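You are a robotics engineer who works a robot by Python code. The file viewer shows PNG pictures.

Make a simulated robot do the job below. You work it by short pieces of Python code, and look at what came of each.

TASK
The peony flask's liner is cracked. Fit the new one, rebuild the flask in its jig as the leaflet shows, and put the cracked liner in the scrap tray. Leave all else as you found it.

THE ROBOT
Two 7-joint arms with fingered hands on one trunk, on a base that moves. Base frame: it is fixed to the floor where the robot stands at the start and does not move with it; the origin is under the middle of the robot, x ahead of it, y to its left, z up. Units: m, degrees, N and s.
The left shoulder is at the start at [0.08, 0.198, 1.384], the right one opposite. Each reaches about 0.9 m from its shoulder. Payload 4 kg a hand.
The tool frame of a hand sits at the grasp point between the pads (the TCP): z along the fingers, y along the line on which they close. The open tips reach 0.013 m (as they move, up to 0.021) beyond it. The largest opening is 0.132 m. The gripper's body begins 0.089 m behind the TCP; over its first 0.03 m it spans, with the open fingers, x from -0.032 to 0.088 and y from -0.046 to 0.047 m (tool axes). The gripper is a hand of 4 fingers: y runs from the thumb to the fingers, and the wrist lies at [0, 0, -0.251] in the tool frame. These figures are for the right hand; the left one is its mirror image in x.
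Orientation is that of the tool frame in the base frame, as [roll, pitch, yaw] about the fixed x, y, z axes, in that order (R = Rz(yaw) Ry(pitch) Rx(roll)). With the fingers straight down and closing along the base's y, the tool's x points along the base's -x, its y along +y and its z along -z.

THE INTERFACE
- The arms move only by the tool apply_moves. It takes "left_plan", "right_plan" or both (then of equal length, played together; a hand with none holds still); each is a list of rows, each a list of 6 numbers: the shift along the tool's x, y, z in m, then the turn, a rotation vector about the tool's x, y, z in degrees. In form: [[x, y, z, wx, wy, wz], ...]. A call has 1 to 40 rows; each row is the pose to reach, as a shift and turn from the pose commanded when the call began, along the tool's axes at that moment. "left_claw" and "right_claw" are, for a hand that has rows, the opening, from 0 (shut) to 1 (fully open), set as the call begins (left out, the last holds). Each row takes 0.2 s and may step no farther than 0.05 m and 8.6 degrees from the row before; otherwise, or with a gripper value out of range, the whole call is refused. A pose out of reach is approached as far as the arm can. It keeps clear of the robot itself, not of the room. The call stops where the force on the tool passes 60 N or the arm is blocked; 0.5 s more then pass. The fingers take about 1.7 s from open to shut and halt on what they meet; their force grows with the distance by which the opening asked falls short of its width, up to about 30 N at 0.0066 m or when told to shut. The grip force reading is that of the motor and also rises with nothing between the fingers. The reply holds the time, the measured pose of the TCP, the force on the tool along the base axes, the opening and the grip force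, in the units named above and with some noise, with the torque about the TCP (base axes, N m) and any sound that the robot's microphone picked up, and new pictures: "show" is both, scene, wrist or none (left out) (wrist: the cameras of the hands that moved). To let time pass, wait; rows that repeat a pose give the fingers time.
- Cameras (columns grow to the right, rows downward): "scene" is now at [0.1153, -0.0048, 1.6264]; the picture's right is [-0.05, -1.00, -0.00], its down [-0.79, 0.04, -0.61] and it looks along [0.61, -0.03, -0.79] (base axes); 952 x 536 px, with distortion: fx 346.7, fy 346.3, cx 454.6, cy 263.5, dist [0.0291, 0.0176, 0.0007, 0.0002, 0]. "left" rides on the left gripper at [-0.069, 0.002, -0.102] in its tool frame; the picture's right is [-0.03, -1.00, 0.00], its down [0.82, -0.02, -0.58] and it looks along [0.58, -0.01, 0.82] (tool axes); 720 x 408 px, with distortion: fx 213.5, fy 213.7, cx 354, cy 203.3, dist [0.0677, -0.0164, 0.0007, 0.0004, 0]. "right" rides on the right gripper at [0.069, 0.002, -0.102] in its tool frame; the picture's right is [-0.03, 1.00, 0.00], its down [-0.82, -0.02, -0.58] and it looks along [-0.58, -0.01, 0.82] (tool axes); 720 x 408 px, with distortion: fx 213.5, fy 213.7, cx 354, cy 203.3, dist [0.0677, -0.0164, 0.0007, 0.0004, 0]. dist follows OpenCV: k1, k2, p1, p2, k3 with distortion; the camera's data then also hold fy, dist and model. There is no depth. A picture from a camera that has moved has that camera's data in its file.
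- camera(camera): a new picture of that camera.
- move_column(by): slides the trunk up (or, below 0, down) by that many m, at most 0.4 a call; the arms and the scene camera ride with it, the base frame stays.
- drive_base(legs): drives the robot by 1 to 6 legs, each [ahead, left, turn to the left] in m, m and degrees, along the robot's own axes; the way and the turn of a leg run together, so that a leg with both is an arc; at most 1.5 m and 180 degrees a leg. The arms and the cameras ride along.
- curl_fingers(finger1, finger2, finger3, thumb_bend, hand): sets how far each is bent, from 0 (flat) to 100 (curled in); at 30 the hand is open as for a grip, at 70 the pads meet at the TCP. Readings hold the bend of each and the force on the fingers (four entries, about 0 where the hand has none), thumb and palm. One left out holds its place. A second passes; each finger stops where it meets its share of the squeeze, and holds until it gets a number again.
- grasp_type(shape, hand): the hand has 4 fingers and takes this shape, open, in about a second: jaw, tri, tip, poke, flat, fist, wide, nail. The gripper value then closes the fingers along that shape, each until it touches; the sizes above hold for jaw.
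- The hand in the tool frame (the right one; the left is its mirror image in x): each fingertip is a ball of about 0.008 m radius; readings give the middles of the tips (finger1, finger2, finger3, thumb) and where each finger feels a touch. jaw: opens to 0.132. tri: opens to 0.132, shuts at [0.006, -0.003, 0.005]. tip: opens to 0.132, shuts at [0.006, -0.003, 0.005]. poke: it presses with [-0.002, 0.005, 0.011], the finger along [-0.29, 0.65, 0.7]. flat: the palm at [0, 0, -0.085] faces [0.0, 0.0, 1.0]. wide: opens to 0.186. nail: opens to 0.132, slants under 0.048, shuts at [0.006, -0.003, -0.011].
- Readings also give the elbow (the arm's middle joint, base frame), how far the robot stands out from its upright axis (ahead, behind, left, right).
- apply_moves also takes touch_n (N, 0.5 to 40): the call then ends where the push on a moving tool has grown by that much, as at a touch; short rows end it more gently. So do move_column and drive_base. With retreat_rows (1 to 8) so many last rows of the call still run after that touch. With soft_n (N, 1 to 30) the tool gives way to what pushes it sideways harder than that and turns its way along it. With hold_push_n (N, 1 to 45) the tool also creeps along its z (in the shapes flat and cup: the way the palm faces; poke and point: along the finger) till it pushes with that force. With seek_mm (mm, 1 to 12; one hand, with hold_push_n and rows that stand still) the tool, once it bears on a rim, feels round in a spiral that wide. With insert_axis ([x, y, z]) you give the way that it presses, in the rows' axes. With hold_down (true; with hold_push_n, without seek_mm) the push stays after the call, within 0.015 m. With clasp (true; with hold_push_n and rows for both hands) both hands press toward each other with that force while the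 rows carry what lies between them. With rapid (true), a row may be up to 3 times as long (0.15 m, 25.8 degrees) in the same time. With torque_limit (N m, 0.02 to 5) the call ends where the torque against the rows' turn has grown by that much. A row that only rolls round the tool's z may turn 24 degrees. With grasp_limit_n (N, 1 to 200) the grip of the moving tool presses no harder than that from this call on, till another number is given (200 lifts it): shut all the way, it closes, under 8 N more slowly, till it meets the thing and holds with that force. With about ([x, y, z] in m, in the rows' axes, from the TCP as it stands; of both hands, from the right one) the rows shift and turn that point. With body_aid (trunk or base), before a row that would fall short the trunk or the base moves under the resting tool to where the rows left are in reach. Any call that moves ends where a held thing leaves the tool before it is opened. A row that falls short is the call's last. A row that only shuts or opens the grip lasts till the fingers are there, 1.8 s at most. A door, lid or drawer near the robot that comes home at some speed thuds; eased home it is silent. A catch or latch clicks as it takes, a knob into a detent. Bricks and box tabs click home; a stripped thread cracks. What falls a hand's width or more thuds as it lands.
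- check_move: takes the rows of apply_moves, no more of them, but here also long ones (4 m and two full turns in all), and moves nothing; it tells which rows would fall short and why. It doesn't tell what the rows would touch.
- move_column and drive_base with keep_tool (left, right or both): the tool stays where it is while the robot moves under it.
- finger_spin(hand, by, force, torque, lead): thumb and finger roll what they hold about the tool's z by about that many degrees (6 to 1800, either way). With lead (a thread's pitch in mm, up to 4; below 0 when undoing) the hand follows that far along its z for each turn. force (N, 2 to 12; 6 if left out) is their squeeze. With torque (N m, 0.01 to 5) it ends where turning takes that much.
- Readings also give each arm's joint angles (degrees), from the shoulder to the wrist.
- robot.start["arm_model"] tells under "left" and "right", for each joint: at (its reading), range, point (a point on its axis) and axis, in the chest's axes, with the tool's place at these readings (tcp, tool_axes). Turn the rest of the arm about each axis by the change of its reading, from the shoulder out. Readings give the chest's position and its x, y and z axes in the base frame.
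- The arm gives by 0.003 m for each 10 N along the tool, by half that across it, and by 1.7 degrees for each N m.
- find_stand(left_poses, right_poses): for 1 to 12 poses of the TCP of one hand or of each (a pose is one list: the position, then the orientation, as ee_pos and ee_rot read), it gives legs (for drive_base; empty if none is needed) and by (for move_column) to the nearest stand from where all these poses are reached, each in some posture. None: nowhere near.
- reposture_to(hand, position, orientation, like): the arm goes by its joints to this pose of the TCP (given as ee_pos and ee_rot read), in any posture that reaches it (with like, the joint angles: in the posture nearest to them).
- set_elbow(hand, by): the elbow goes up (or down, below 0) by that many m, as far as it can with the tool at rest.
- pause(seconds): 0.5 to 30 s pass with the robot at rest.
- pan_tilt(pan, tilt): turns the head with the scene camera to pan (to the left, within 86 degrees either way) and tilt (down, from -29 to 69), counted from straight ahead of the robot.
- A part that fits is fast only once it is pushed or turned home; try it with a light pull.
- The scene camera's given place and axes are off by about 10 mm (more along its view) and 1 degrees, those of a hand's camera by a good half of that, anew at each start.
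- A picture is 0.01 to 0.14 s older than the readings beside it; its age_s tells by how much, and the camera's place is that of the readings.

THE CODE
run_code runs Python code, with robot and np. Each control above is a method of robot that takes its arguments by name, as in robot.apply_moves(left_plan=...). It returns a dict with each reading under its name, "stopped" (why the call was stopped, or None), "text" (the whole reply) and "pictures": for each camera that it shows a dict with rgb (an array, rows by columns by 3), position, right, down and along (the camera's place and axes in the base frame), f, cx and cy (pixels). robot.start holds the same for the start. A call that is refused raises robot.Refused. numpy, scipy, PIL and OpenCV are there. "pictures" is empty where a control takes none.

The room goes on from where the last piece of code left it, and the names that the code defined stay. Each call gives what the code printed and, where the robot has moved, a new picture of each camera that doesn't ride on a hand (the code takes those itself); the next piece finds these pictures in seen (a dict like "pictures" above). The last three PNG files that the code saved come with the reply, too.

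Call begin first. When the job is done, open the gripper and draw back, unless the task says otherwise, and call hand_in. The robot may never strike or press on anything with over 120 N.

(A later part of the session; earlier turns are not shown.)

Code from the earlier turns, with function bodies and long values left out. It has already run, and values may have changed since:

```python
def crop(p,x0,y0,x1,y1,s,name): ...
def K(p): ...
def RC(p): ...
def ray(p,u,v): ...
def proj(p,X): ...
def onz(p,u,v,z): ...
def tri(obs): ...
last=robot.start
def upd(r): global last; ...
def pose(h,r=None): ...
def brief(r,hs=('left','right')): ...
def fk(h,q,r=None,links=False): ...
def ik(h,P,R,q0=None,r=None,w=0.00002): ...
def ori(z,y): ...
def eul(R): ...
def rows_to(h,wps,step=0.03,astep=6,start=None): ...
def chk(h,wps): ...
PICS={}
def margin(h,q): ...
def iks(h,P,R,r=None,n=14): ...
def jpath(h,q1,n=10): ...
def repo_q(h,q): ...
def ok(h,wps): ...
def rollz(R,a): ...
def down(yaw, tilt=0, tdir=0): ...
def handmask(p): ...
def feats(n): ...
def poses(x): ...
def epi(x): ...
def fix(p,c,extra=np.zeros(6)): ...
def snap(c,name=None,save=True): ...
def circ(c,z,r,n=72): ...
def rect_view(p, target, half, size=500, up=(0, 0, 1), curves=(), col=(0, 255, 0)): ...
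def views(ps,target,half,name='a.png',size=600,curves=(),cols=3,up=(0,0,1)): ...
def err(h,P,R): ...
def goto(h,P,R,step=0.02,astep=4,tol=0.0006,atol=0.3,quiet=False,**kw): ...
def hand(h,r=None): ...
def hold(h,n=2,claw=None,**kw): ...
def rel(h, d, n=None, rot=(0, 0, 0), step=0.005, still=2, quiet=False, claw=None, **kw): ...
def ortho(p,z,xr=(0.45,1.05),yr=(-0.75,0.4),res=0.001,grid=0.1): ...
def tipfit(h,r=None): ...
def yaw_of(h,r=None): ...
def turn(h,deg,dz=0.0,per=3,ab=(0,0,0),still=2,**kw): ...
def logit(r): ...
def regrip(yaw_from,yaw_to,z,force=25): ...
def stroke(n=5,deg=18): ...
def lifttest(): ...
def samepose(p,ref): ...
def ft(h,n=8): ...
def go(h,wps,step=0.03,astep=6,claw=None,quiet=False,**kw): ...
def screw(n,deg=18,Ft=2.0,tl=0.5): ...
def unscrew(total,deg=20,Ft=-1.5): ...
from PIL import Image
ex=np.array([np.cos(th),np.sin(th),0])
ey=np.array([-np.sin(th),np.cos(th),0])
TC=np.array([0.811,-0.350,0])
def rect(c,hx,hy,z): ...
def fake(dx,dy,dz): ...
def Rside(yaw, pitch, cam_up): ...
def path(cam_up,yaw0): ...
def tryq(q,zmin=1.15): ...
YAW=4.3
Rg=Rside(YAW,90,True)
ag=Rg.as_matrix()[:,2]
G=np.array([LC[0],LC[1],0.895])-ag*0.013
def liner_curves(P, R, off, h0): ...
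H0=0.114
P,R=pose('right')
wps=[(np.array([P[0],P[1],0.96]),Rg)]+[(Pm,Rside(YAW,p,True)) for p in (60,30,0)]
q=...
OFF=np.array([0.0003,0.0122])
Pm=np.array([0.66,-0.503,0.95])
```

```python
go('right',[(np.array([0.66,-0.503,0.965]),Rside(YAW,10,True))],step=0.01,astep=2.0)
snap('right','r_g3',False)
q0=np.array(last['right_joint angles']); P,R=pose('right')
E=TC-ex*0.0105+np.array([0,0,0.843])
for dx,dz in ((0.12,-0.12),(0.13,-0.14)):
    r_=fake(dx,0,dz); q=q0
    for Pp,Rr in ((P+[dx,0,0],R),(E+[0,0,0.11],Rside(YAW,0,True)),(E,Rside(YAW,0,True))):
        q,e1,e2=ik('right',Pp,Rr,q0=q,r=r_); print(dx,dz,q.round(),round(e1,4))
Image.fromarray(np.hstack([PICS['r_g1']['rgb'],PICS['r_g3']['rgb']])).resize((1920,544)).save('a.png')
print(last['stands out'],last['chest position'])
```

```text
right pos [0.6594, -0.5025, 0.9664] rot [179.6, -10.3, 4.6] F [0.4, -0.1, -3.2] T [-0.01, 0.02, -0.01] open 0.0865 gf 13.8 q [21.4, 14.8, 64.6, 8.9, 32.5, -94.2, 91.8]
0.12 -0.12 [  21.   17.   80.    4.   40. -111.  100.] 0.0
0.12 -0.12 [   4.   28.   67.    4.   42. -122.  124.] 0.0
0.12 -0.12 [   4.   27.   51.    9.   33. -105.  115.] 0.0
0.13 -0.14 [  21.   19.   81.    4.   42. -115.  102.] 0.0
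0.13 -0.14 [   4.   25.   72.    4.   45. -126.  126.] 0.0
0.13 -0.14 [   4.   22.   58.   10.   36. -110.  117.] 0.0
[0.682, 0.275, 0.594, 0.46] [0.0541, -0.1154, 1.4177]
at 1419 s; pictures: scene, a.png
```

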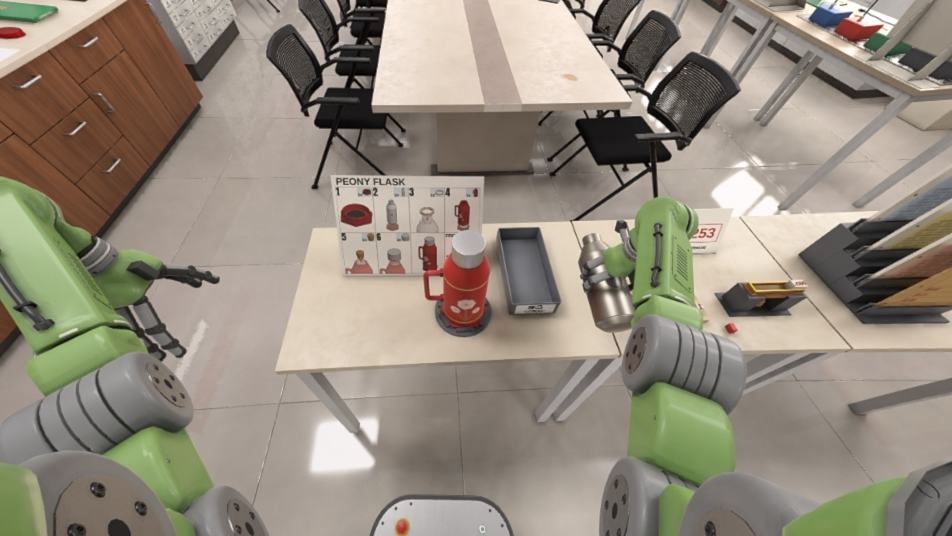

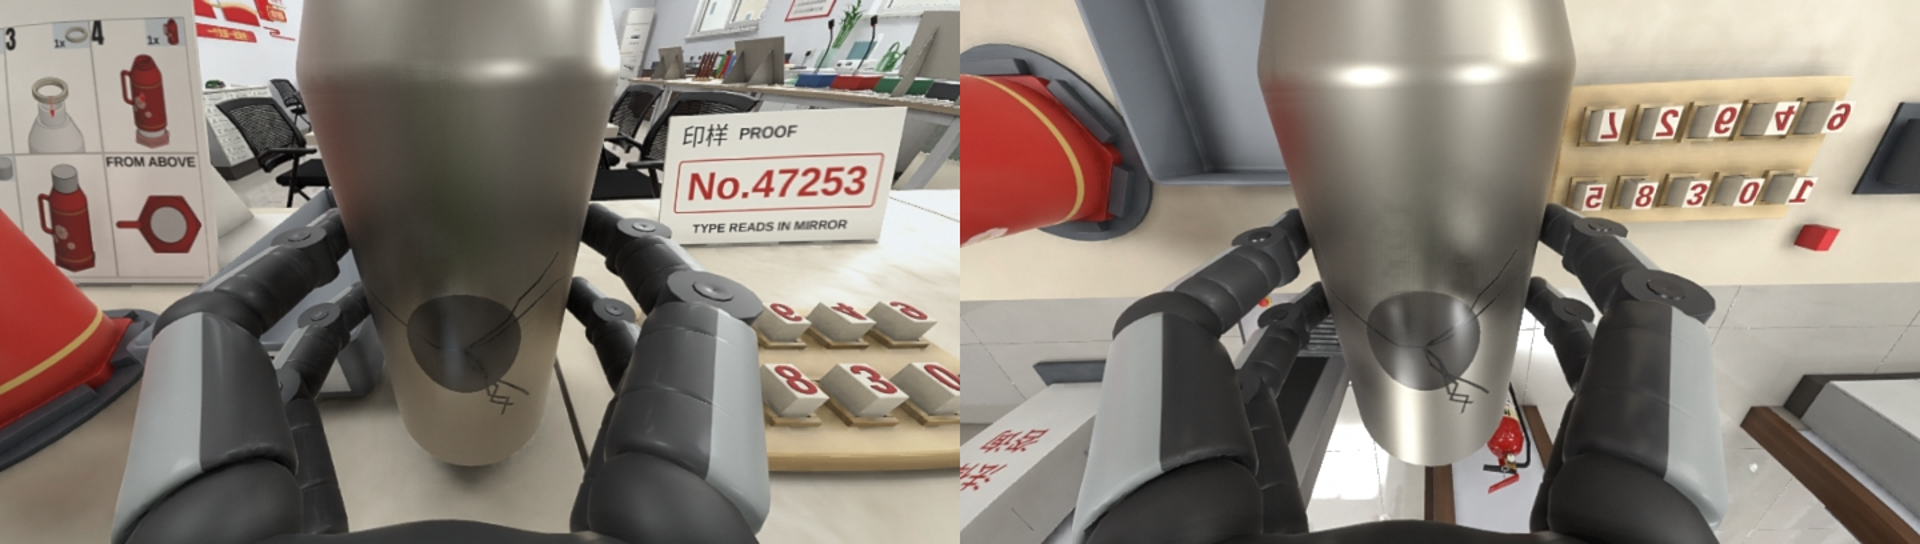

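```python
import cv2
hold('right',4)
snap('right','r_g4',False)
def crackpos(n):
    g=cv2.cvtColor(PICS[n]['rgb'],cv2.COLOR_RGB2GRAY).astype(np.float32)
    g=cv2.resize(g,None,fx=4,fy=4,interpolation=cv2.INTER_CUBIC)
    return g-cv2.GaussianBlur(g,(0,0),8)
def slip(n,ref='r_g1'):
    a=crackpos(ref); b=crackpos(n)
    t=a[285*4:314*4,360*4:402*4]
    res=cv2.matchTemplate(b[270*4:330*4,345*4:417*4],t,cv2.TM_CCOEFF_NORMED)
    _,mx,_,loc=cv2.minMaxLoc(res)
    return (loc[0]/4-15,loc[1]/4-15,round(mx,2))
for n in ('r_g0','r_g2','r_g3','r_g4'): print(n,slip(n))
```

```text
right pos [0.6588, -0.5039, 0.964] rot [179.7, -10.0, 4.5] F [-0.7, 0.3, -2.2] T [0.0, 0.0, 0.02] open 0.0865 gf 14.2 q [21.3, 15.3, 64.1, 8.6, 32.5, -94.2, 91.8]
  ff [11.2, 10.9, 13.1, 0.0, 9.5, 0.1] bend [43.0, 43.0, 45.0, 45.0] tips [[0.0184, 0.0534, 0.0067], [-0.0183, 0.0524, 0.0049], [-0.0175, -0.0487, 0.005], [0.0192, -0.0491, 0.0057]]
   ["right joints allow a turn about the tool's z of: [80.0, -270.0]"]
r_g0 (0.25, 0.0, 0.98)
r_g2 (-0.25, -0.5, 0.96)
r_g3 (-0.25, -1.25, 0.95)
r_g4 (-0.25, -1.25, 0.95)
at 1420 s; pictures: scene
```

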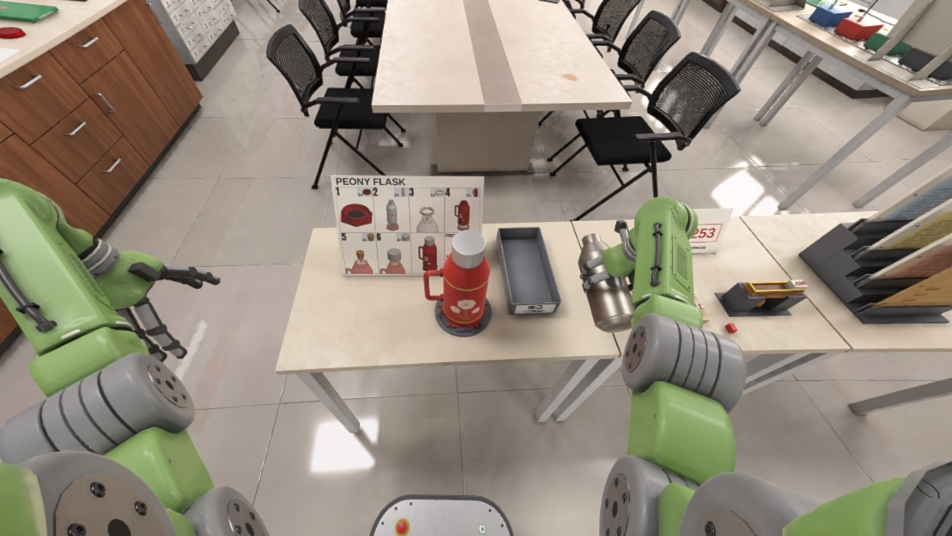

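```python
r=robot.drive_base(legs=[[0.12,0,0]]); upd(r); brief(r); print(r['stopped'],r['robot x, y, heading'])
snap('right','r_g5',False); print(slip('r_g5'))
assert r['stopped'] is None and abs(slip('r_g5')[1])<3
r=robot.move_column(by=-0.11,keep_tool='right'); upd(r); brief(r); print(r['stopped'],r['chest position'])
snap('right','r_g6',False); print(slip('r_g6'))
```

```text
left pos [0.6025, 0.3483, 1.0806] rot [178.5, -14.9, -84.8] F [0.3, -0.9, -0.2] T [0.03, 0.01, -0.01] open 0.1307 gf 0.1 q [43.9, 2.7, 81.6, 22.9, 83.0, -160.3, -143.4]
right pos [0.7818, -0.5027, 0.9633] rot [179.8, -9.9, 4.6] F [-0.2, 0.0, -3.6] T [0.01, 0.01, 0.0] open 0.0865 gf 13.9 q [21.3, 15.2, 64.2, 8.6, 32.5, -94.2, 91.8]
None [0.1686, -0.1179, 0.0]
(-0.25, -1.5, 0.96)
left pos [0.6001, 0.3493, 0.9997] rot [178.6, -14.9, -84.9] F [0.3, 0.4, 0.5] T [0.03, 0.0, -0.01] open 0.1307 gf 0.1 q [43.9, 2.6, 76.6, 28.0, 82.9, -160.1, -143.5]
right pos [0.7797, -0.5017, 0.966] rot [179.8, -10.0, 4.6] F [-1.0, 0.0, -2.8] T [-0.02, 0.02, -0.01] open 0.0865 gf 13.9 q [21.3, 14.9, 72.4, 8.9, 37.3, -105.1, 97.3]
None [0.1728, -0.1157, 1.3514]
(-0.25, -1.5, 0.95)
at 1426 s; pictures: scene
```

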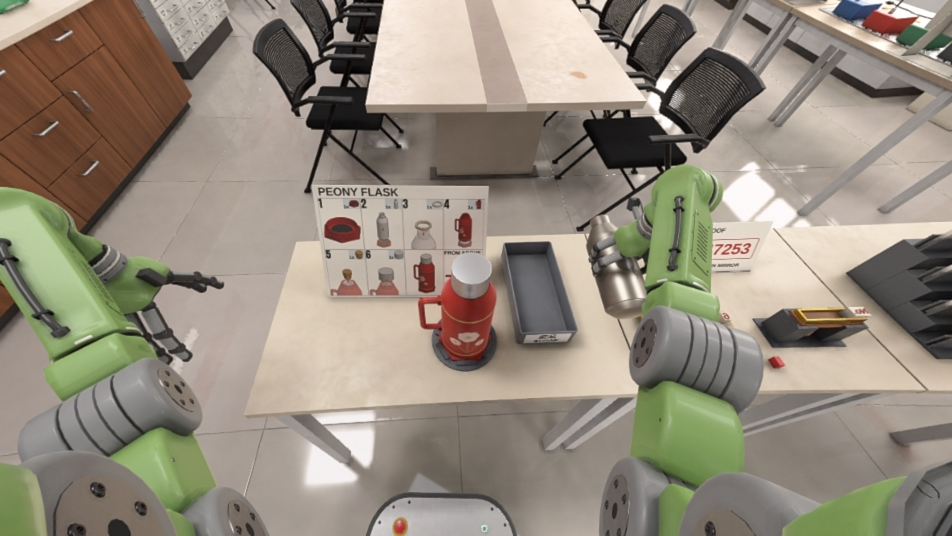

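```python
Rf=Rside(YAW,0,True)
chk('right',[(E+[0,0,0.09],Rf),(E-[0,0,0.004],Rf)])
if not ok('right',[(E+[0,0,0.09],Rf),(E-[0,0,0.004],Rf)]):
    r=robot.move_column(by=-0.05,keep_tool='right'); upd(r); brief(r,('right',)); print(r['chest position'])
    chk('right',[(E+[0,0,0.09],Rf),(E-[0,0,0.004],Rf)])
snap('scene','s_g6',False)
go('right',[(E+[0,0,0.09],Rf)],step=0.01,astep=2)
snap('right','r_g7',False); snap('scene','s_g7',False); print(slip('r_g7'))
P,R=pose('right')
cv=[rect(TC,0.1385,0.064,0.84)]
views(['s_g6','s_g7','r_g7'],[0.80,-0.35,0.84],0.16,curves=cv,size=660,name='a.png')
Image.fromarray(PICS['r_g7']['rgb']).resize((1440,816)).save('b.png')
```

```text
every row is in reach
right pos [0.7996, -0.352, 0.9319] rot [179.7, -0.3, 4.2] F [0.2, -0.1, -3.9] T [0.01, 0.04, 0.02] open 0.0863 gf 13.8 q [3.7, 24.6, 61.0, 8.6, 37.7, -114.7, 119.8]
(0.0, -2.0, 0.96)
at 1430 s; pictures: scene, a.png, b.png
```

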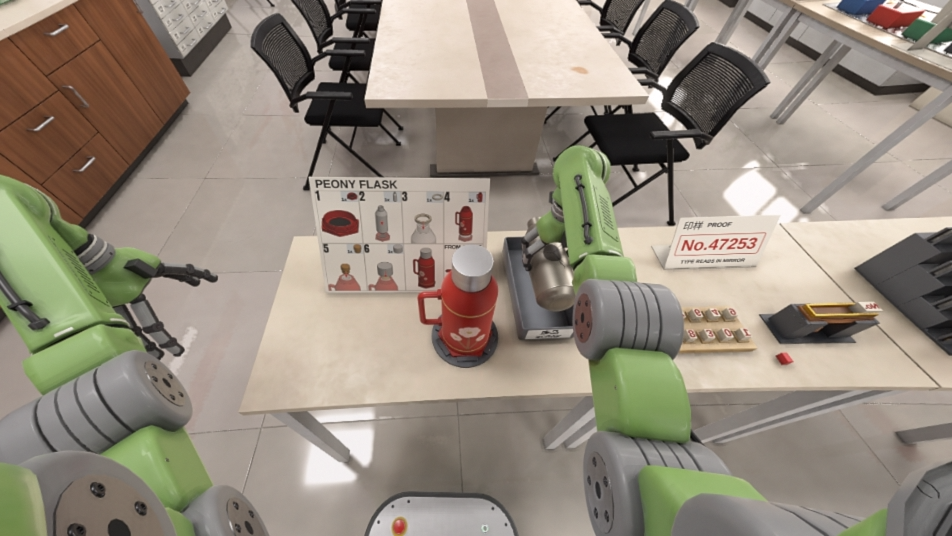

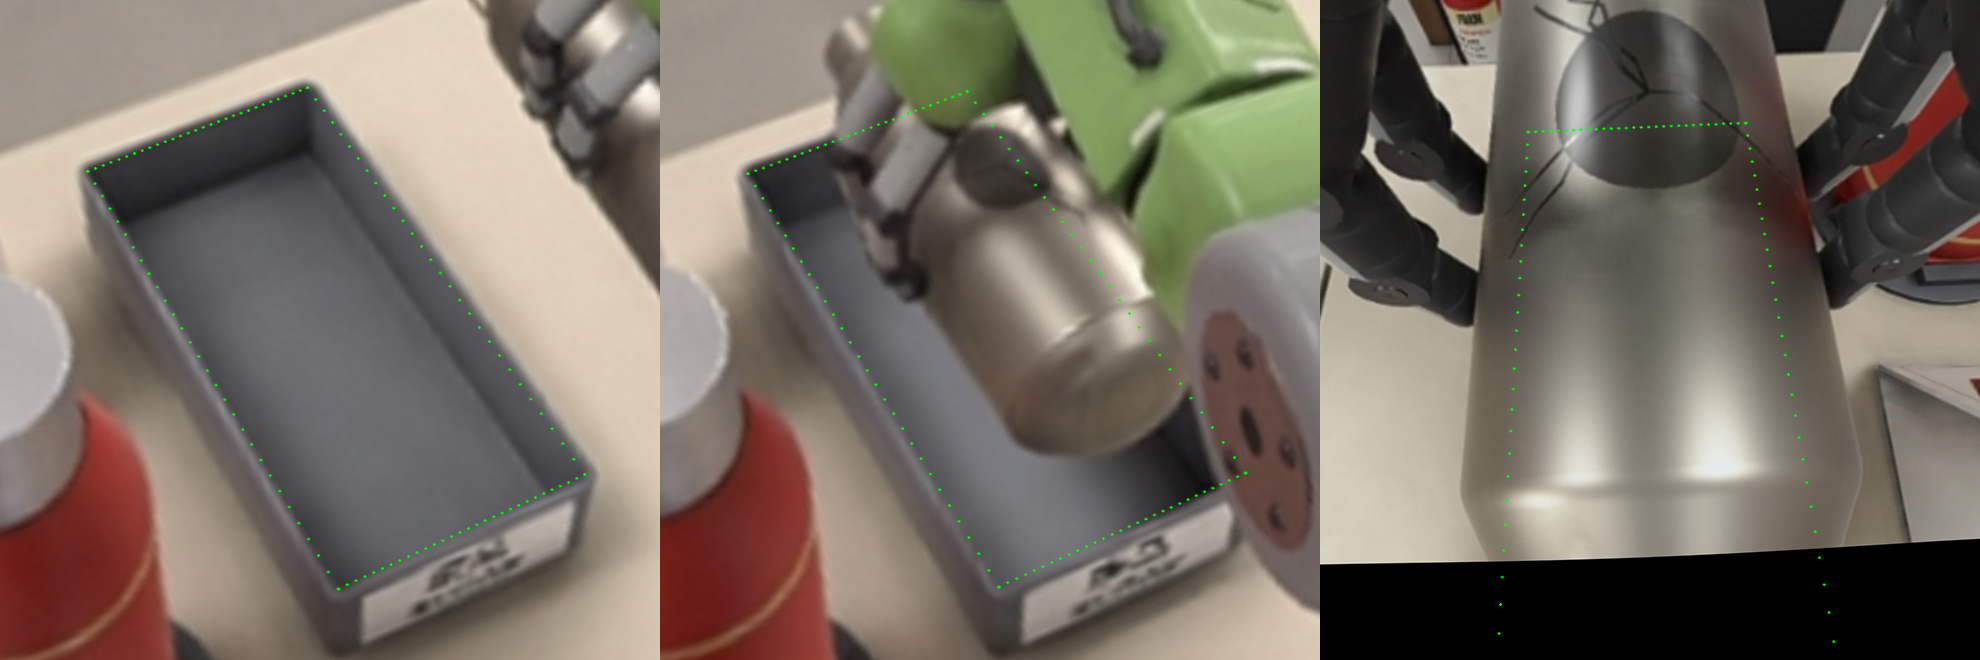

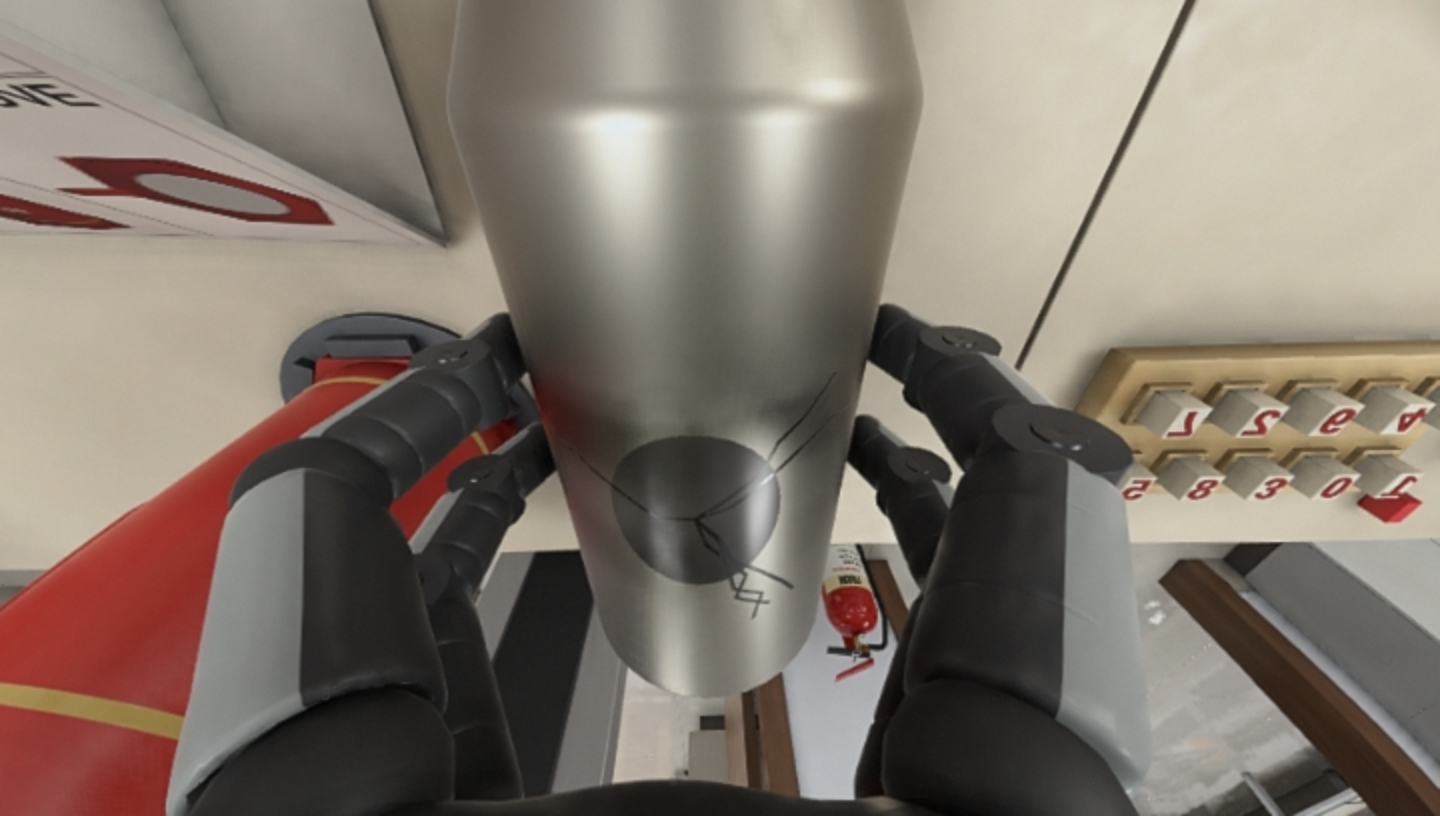

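```python
E2=E+ey*0.0012
goto('right',E2+[0,0,0.055],Rf,step=0.006,touch_n=2.5)
r=rel('right',[0,0,-0.033],step=0.003,touch_n=2.2,still=1); print(last['stopped'])
snap('right','r_g8',False); snap('scene','s_g8',False); print(slip('r_g8'))
P,R=pose('right'); print((P-E2).round(4))
cv=[rect(TC,0.1385,0.064,0.84)]
views(['s_g8','r_g8'],[0.80,-0.35,0.84],0.15,curves=cv,size=900,name='a.png')
```

```text
right pos [0.802, -0.3483, 0.8974] rot [-180.0, 0.0, 4.4] F [-0.6, -0.6, -4.0] T [0.0, 0.01, 0.02] open 0.0859 gf 14.1 q [3.5, 26.6, 54.2, 9.1, 35.2, -109.3, 117.2]
right pos [0.7998, -0.3484, 0.8672] rot [-180.0, 0.1, 4.4] F [-0.4, 0.4, -3.7] T [0.0, 0.02, 0.0] open 0.0859 gf 13.8 q [3.5, 26.9, 49.5, 10.0, 32.9, -104.5, 114.8]
None
(-0.75, -2.0, 0.96)
[-0.0006  0.0012  0.0242]
at 1435 s; pictures: scene, a.png
```

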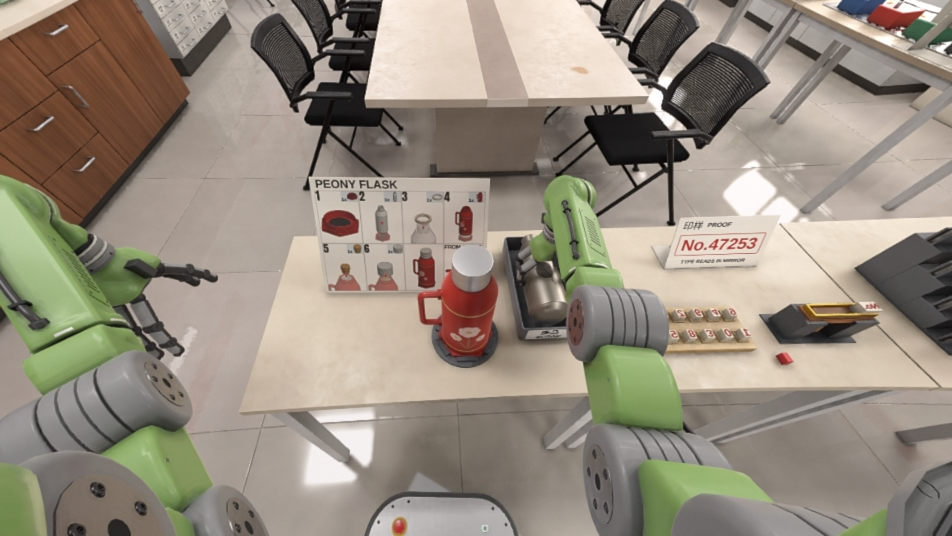

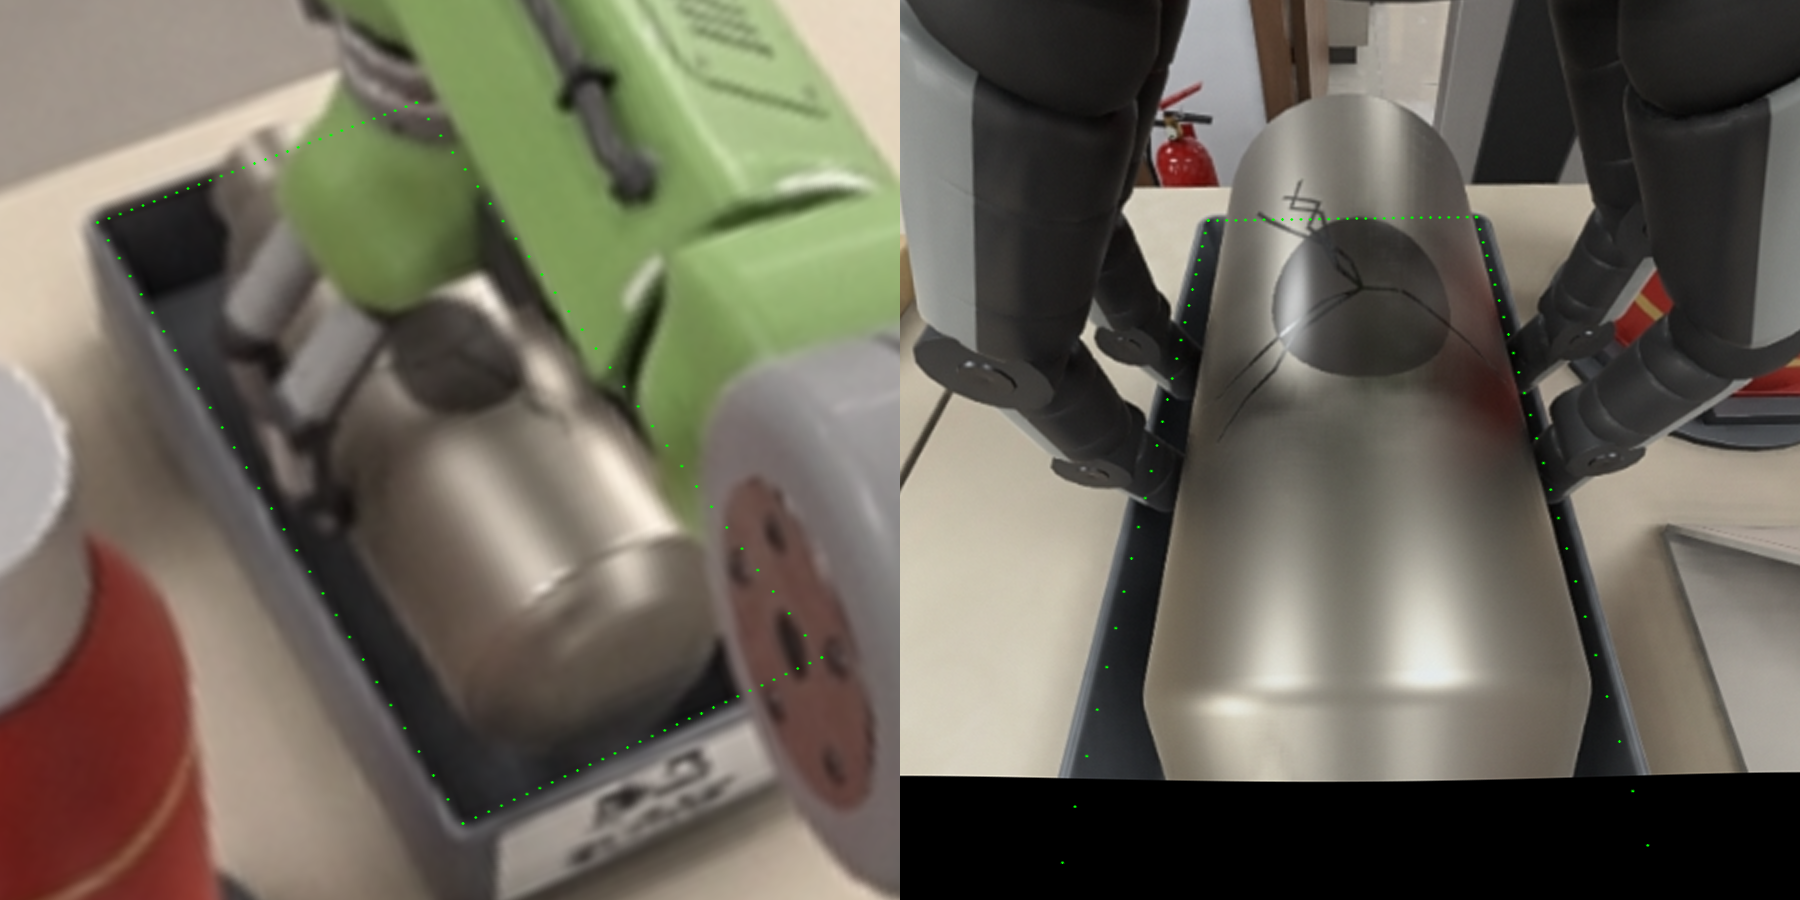

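```python
rel('right',-ey*0.002+np.array([0,0,-0.008]),step=0.002,touch_n=2.5,still=1)
rel('right',[0,0,-0.020],step=0.001,touch_n=2.2,still=0); print(last['stopped'])
hold('right',3); print(last['right_mean force'])
snap('right','r_g9',False); snap('scene','s_g9',False); print(slip('r_g9'))
P,R=pose('right'); print((P-E2).round(4))
views(['s_g9','r_g9'],[0.80,-0.35,0.84],0.15,curves=cv,size=900,name='a.png')
```

```text
right pos [0.8007, -0.3505, 0.858] rot [-180.0, 0.1, 4.4] F [-0.2, 0.6, -3.1] T [0.01, 0.02, -0.02] open 0.0859 gf 13.7 q [3.7, 27.7, 47.4, 10.1, 32.2, -103.0, 114.0]
STOPPED: stopped in row 14 (right hand): the force on the tool changed by as much as was asked; the commanded pose now lies on the row's line, as far along as the tool got
right pos [0.8003, -0.3496, 0.8444] rot [-180.0, 0.0, 4.4] F [0.7, -0.3, -2.3] T [-0.03, -0.07, -0.02] open 0.0859 gf 13.2 q [3.7, 28.0, 45.3, 10.5, 31.2, -100.7, 113.0]
stopped in row 14 (right hand): the force on the tool changed by as much as was asked; the commanded pose now lies on the row's line, as far along as the tool got
right pos [0.8004, -0.3496, 0.8445] rot [-180.0, 0.0, 4.4] F [0.5, -0.2, -1.8] T [0.01, -0.04, 0.02] open 0.0859 gf 14.8 q [3.7, 28.1, 45.3, 10.4, 31.2, -100.8, 113.0]
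  ff [11.5, 11.3, 12.6, 0.0, 10.5, 0.1] bend [43.0, 43.0, 45.0, 45.0] tips [[0.0184, 0.0534, 0.0067], [-0.0183, 0.0524, 0.0049], [-0.0175, -0.0487, 0.005], [0.0192, -0.0491, 0.0057]]
   ["right joints allow a turn about the tool's z of: [60.0, -290.0]"]
[-0.31, -0.15, -1.99]
(-0.75, -2.25, 0.97)
[-0.     -0.      0.0015]
at 1441 s; pictures: scene, a.png
```

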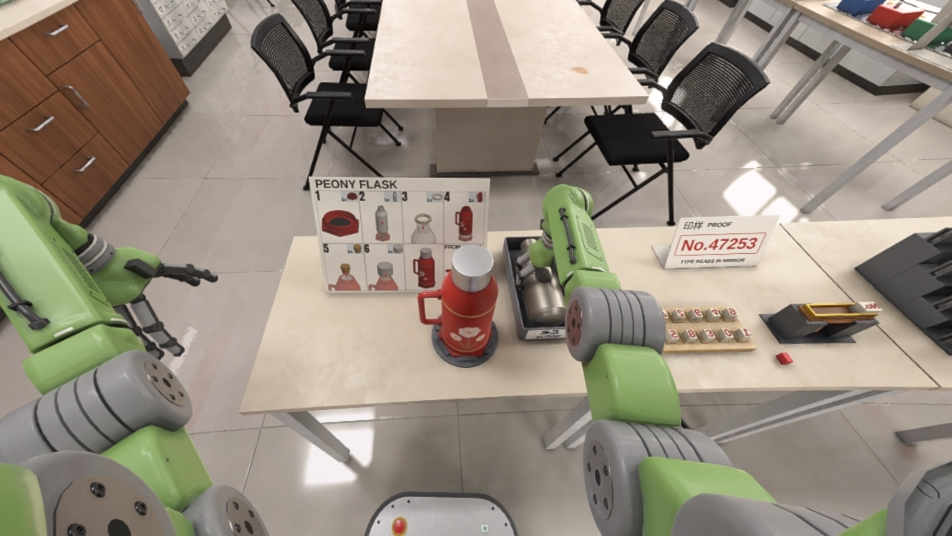

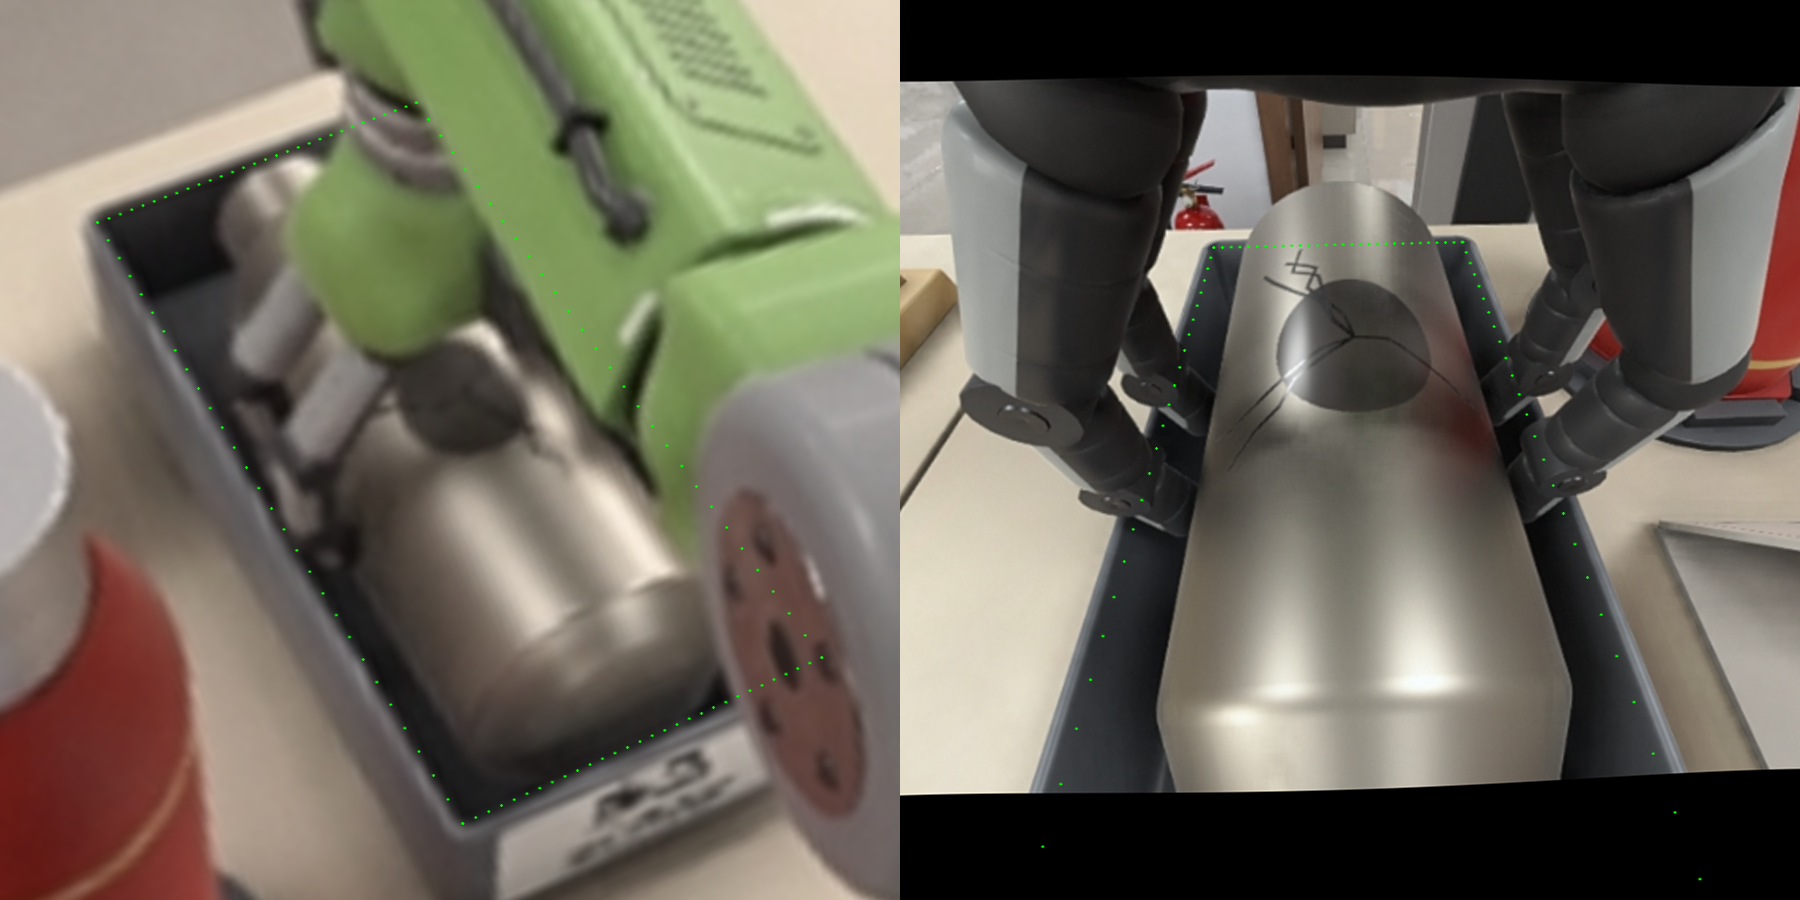

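```python
rel('right',[0,0,-0.0012],step=0.0006,still=3); print(last['right_mean force'])
hold('right',3,claw=0,grasp_limit_n=5); print(last['right_mean force'])
hold('right',5,claw=0.73); print(last['right_mean force'])
rel('right',[0,0,0.016],step=0.002,touch_n=3,still=2); print(last['stopped'],last['right_finger forces'])
snap('right','r_g10',False); snap('scene','s_g10',False)
views(['s_g10','r_g10'],[0.80,-0.35,0.84],0.15,curves=cv,size=900,name='a.png')
```

```text
right pos [0.8019, -0.3493, 0.8457] rot [-180.0, 0.0, 4.4] F [-1.3, 1.4, -1.4] T [0.02, -0.05, 0.01] open 0.0859 gf 13.9 q [3.6, 28.7, 44.6, 10.4, 31.1, -100.4, 112.9]
[-0.32, 0.23, -1.25]
right pos [0.8019, -0.3491, 0.8458] rot [-179.9, 0.1, 4.4] F [0.2, 0.7, -1.3] T [0.07, 0.01, 0.02] open 0.0871 gf 5.1 q [3.6, 28.8, 44.5, 10.3, 31.1, -100.5, 112.9]
  ff [3.6, 4.0, 4.9, 0.0, 3.7, 0.0] bend [42.0, 42.0, 45.0, 44.0] tips [[0.0175, 0.0534, 0.0061], [-0.0186, 0.0551, 0.005], [-0.0175, -0.0487, 0.005], [0.0196, -0.0497, 0.0064]]
   ["right joints allow a turn about the tool's z of: [60.0, -290.0]"]
[-0.06, 0.69, -0.9]
right pos [0.8019, -0.3496, 0.8439] rot [-180.0, 0.1, 4.4] F [-0.4, -0.1, -0.1] T [-0.01, 0.03, 0.0] open 0.0949 gf 0.1 q [3.5, 29.1, 44.1, 10.2, 31.0, -100.3, 112.9]
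  ff [0.0, 0.0, 0.5, 0.0, 0.2, 0.1] bend [41.0, 40.0, 42.0, 41.0] tips [[0.0179, 0.0561, 0.0052], [-0.0183, 0.0569, 0.0052], [-0.0181, -0.0538, 0.0049], [0.0195, -0.0544, 0.0064]]
   ["right joints allow a turn about the tool's z of: [60.0, -290.0]"]
[0.15, 0.08, 0.11]
right pos [0.8011, -0.3518, 0.8599] rot [-180.0, 0.0, 4.3] F [0.8, 2.1, 1.2] T [0.08, -0.01, 0.0] open 0.0949 gf 0.0 q [3.9, 27.6, 48.2, 9.7, 32.3, -103.1, 113.8]
None [0.0, 0.0, 0.7, 0.0, 0.8, 0.0]
at 1449 s; pictures: scene, a.png
```

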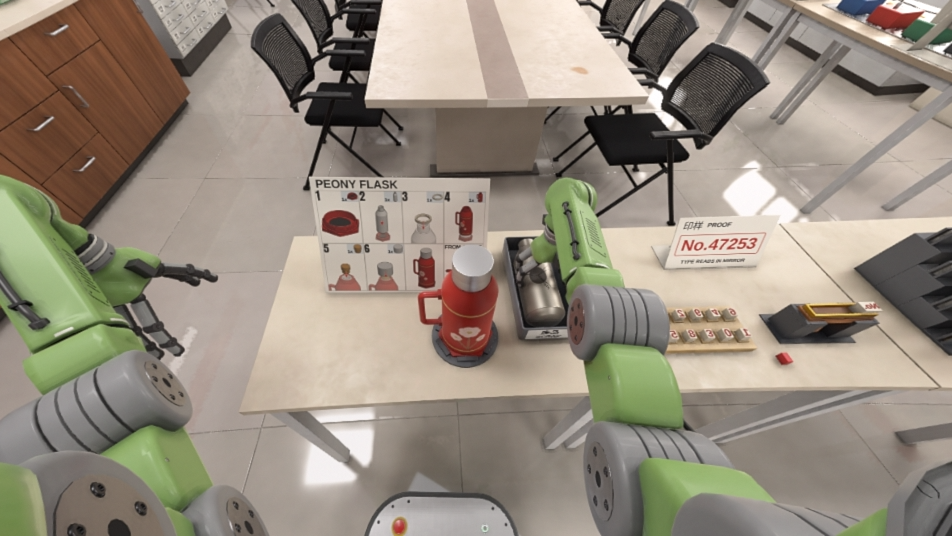

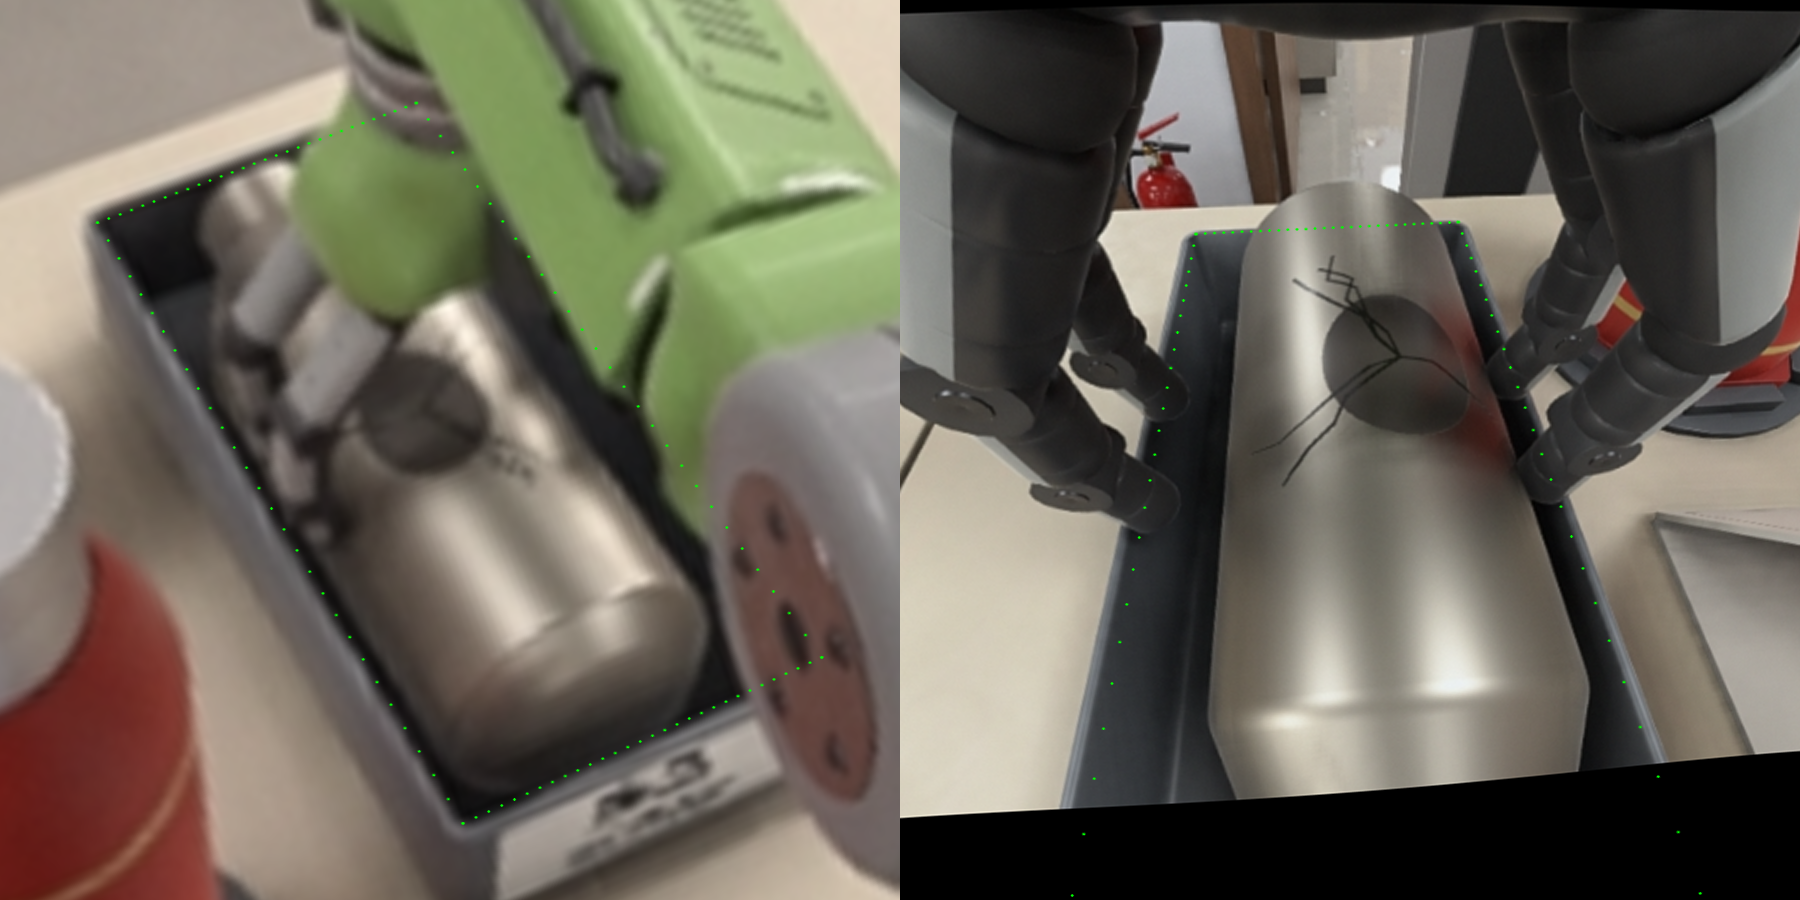

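```python
rel('right',[0,0,0.018],step=0.001,still=3); print(last['stopped'],last['right_finger forces'],[l for l in last['text'].split('\n') if 'sound' in l.lower() or 'heard' in l.lower()])
rel('right',[0,0,0.075],step=0.008,still=2,claw=0.85); print(last['stopped'],[l for l in last['text'].split('\n') if 'sound' in l.lower() or 'heard' in l.lower()])
snap('right','r_g11',False); snap('scene','s_g11',False)
views(['s_g11','r_g11'],[0.80,-0.35,0.84],0.15,curves=cv,size=900,name='a.png')
```

```text
right pos [0.8026, -0.3499, 0.878] rot [-180.0, 0.1, 4.4] F [0.1, -0.2, -0.9] T [0.0, -0.02, 0.04] open 0.0956 gf 0.1 q [3.6, 26.9, 51.7, 8.8, 33.5, -105.8, 115.4]
None [0.1, 0.0, 0.1, 0.0, 0.1, 0.0] []
right pos [0.8027, -0.3507, 0.9519] rot [-180.0, 0.1, 4.4] F [0.3, -0.2, 0.0] T [-0.04, 0.0, 0.02] open 0.1093 gf 0.0 q [3.7, 27.2, 63.4, 4.2, 38.8, -116.2, 120.6]
None []
at 1456 s; pictures: scene, a.png
```

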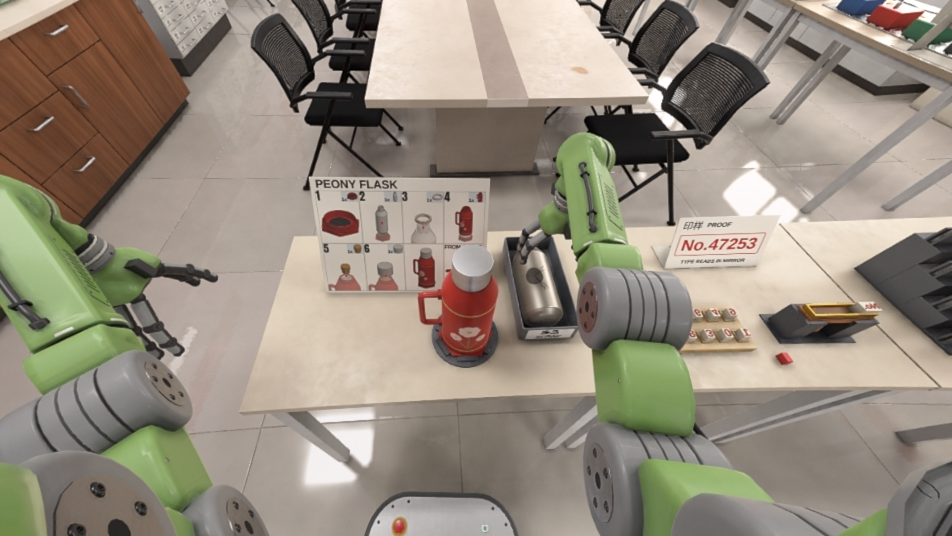

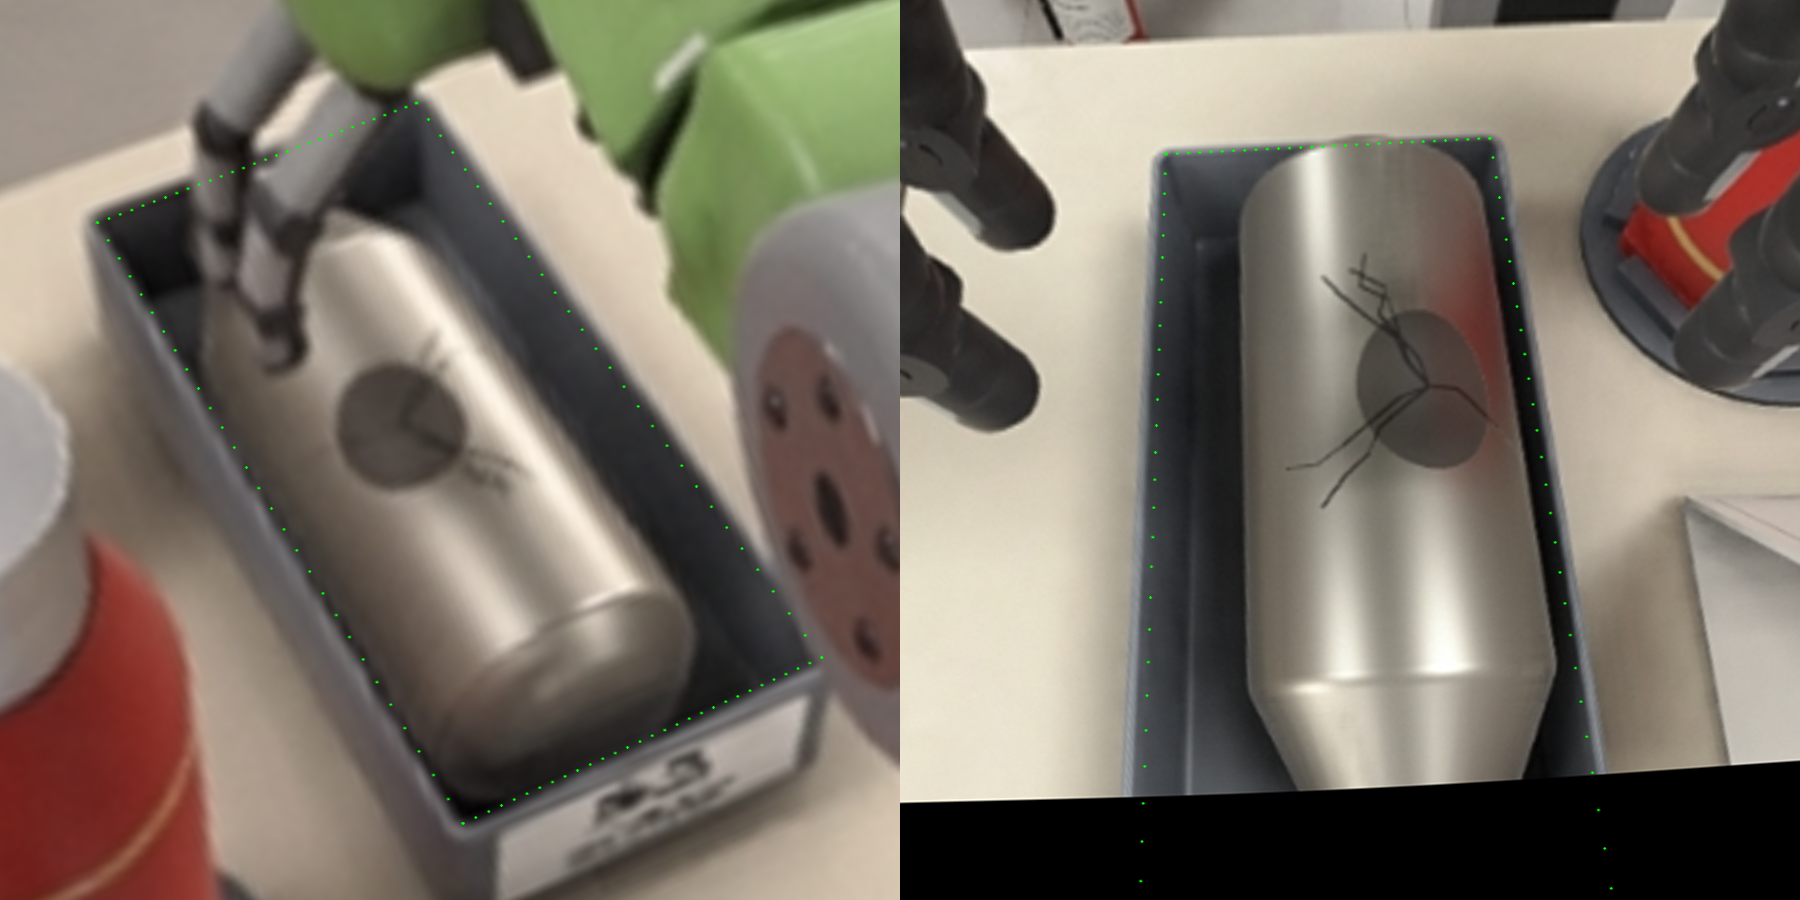

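```python
P,R=pose('right')
wps=[(P+[-0.02,-0.03,0.06],Rside(YAW,15,True)),(np.array([0.72,-0.50,1.07]),Rside(YAW,45,True))]
chk('right',wps)
go('right',wps,step=0.015,astep=3,claw=1.0)
r=robot.drive_base(legs=[[-0.17,0,0]]); upd(r); brief(r); print(r['stopped'],r['robot x, y, heading'])
snap('scene','s_f0',False); snap('right','r_f0',False)
r=robot.pause(seconds=5); upd(r)
snap('scene','s_f1',False); snap('right','r_f1',False)
FC=np.array([0.6735,-0.1614])
views(['s_f0','s_f1','r_f1'],[0.80,-0.35,0.84],0.16,curves=cv,size=660,name='a.png')
views(['s_end0','s_f1','r_f1'],[FC[0],FC[1],0.93],0.2,curves=[circ(FC,1.081,0.034)],size=660,name='b.png')
Image.fromarray(PICS['r_f1']['rgb']).resize((1440,816)).save('c.png')
```

```text
every row is in reach
right pos [0.7172, -0.4991, 1.0731] rot [-180.0, -44.9, 4.3] F [-0.1, -0.1, -0.8] T [0.01, 0.0, 0.0] open 0.1314 gf 0.0 q [34.5, -36.1, 95.5, 58.7, 56.4, -97.4, 85.6]
left pos [0.4339, 0.3506, 1.0] rot [178.7, -14.9, -84.9] F [0.9, 0.4, -0.1] T [0.02, -0.01, 0.0] open 0.1307 gf 0.1 q [43.8, 3.7, 81.9, 22.3, 85.2, -162.6, -140.9]
right pos [0.5486, -0.4989, 1.0747] rot [-179.9, -45.0, 4.2] F [0.6, 0.3, 0.3] T [0.0, -0.02, -0.01] open 0.1314 gf 0.1 q [34.4, -36.1, 95.7, 58.6, 56.4, -97.5, 85.8]
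None [0.0011, -0.1145, 0.0]
at 1467 s; pictures: scene, a.png, b.png, c.png
```

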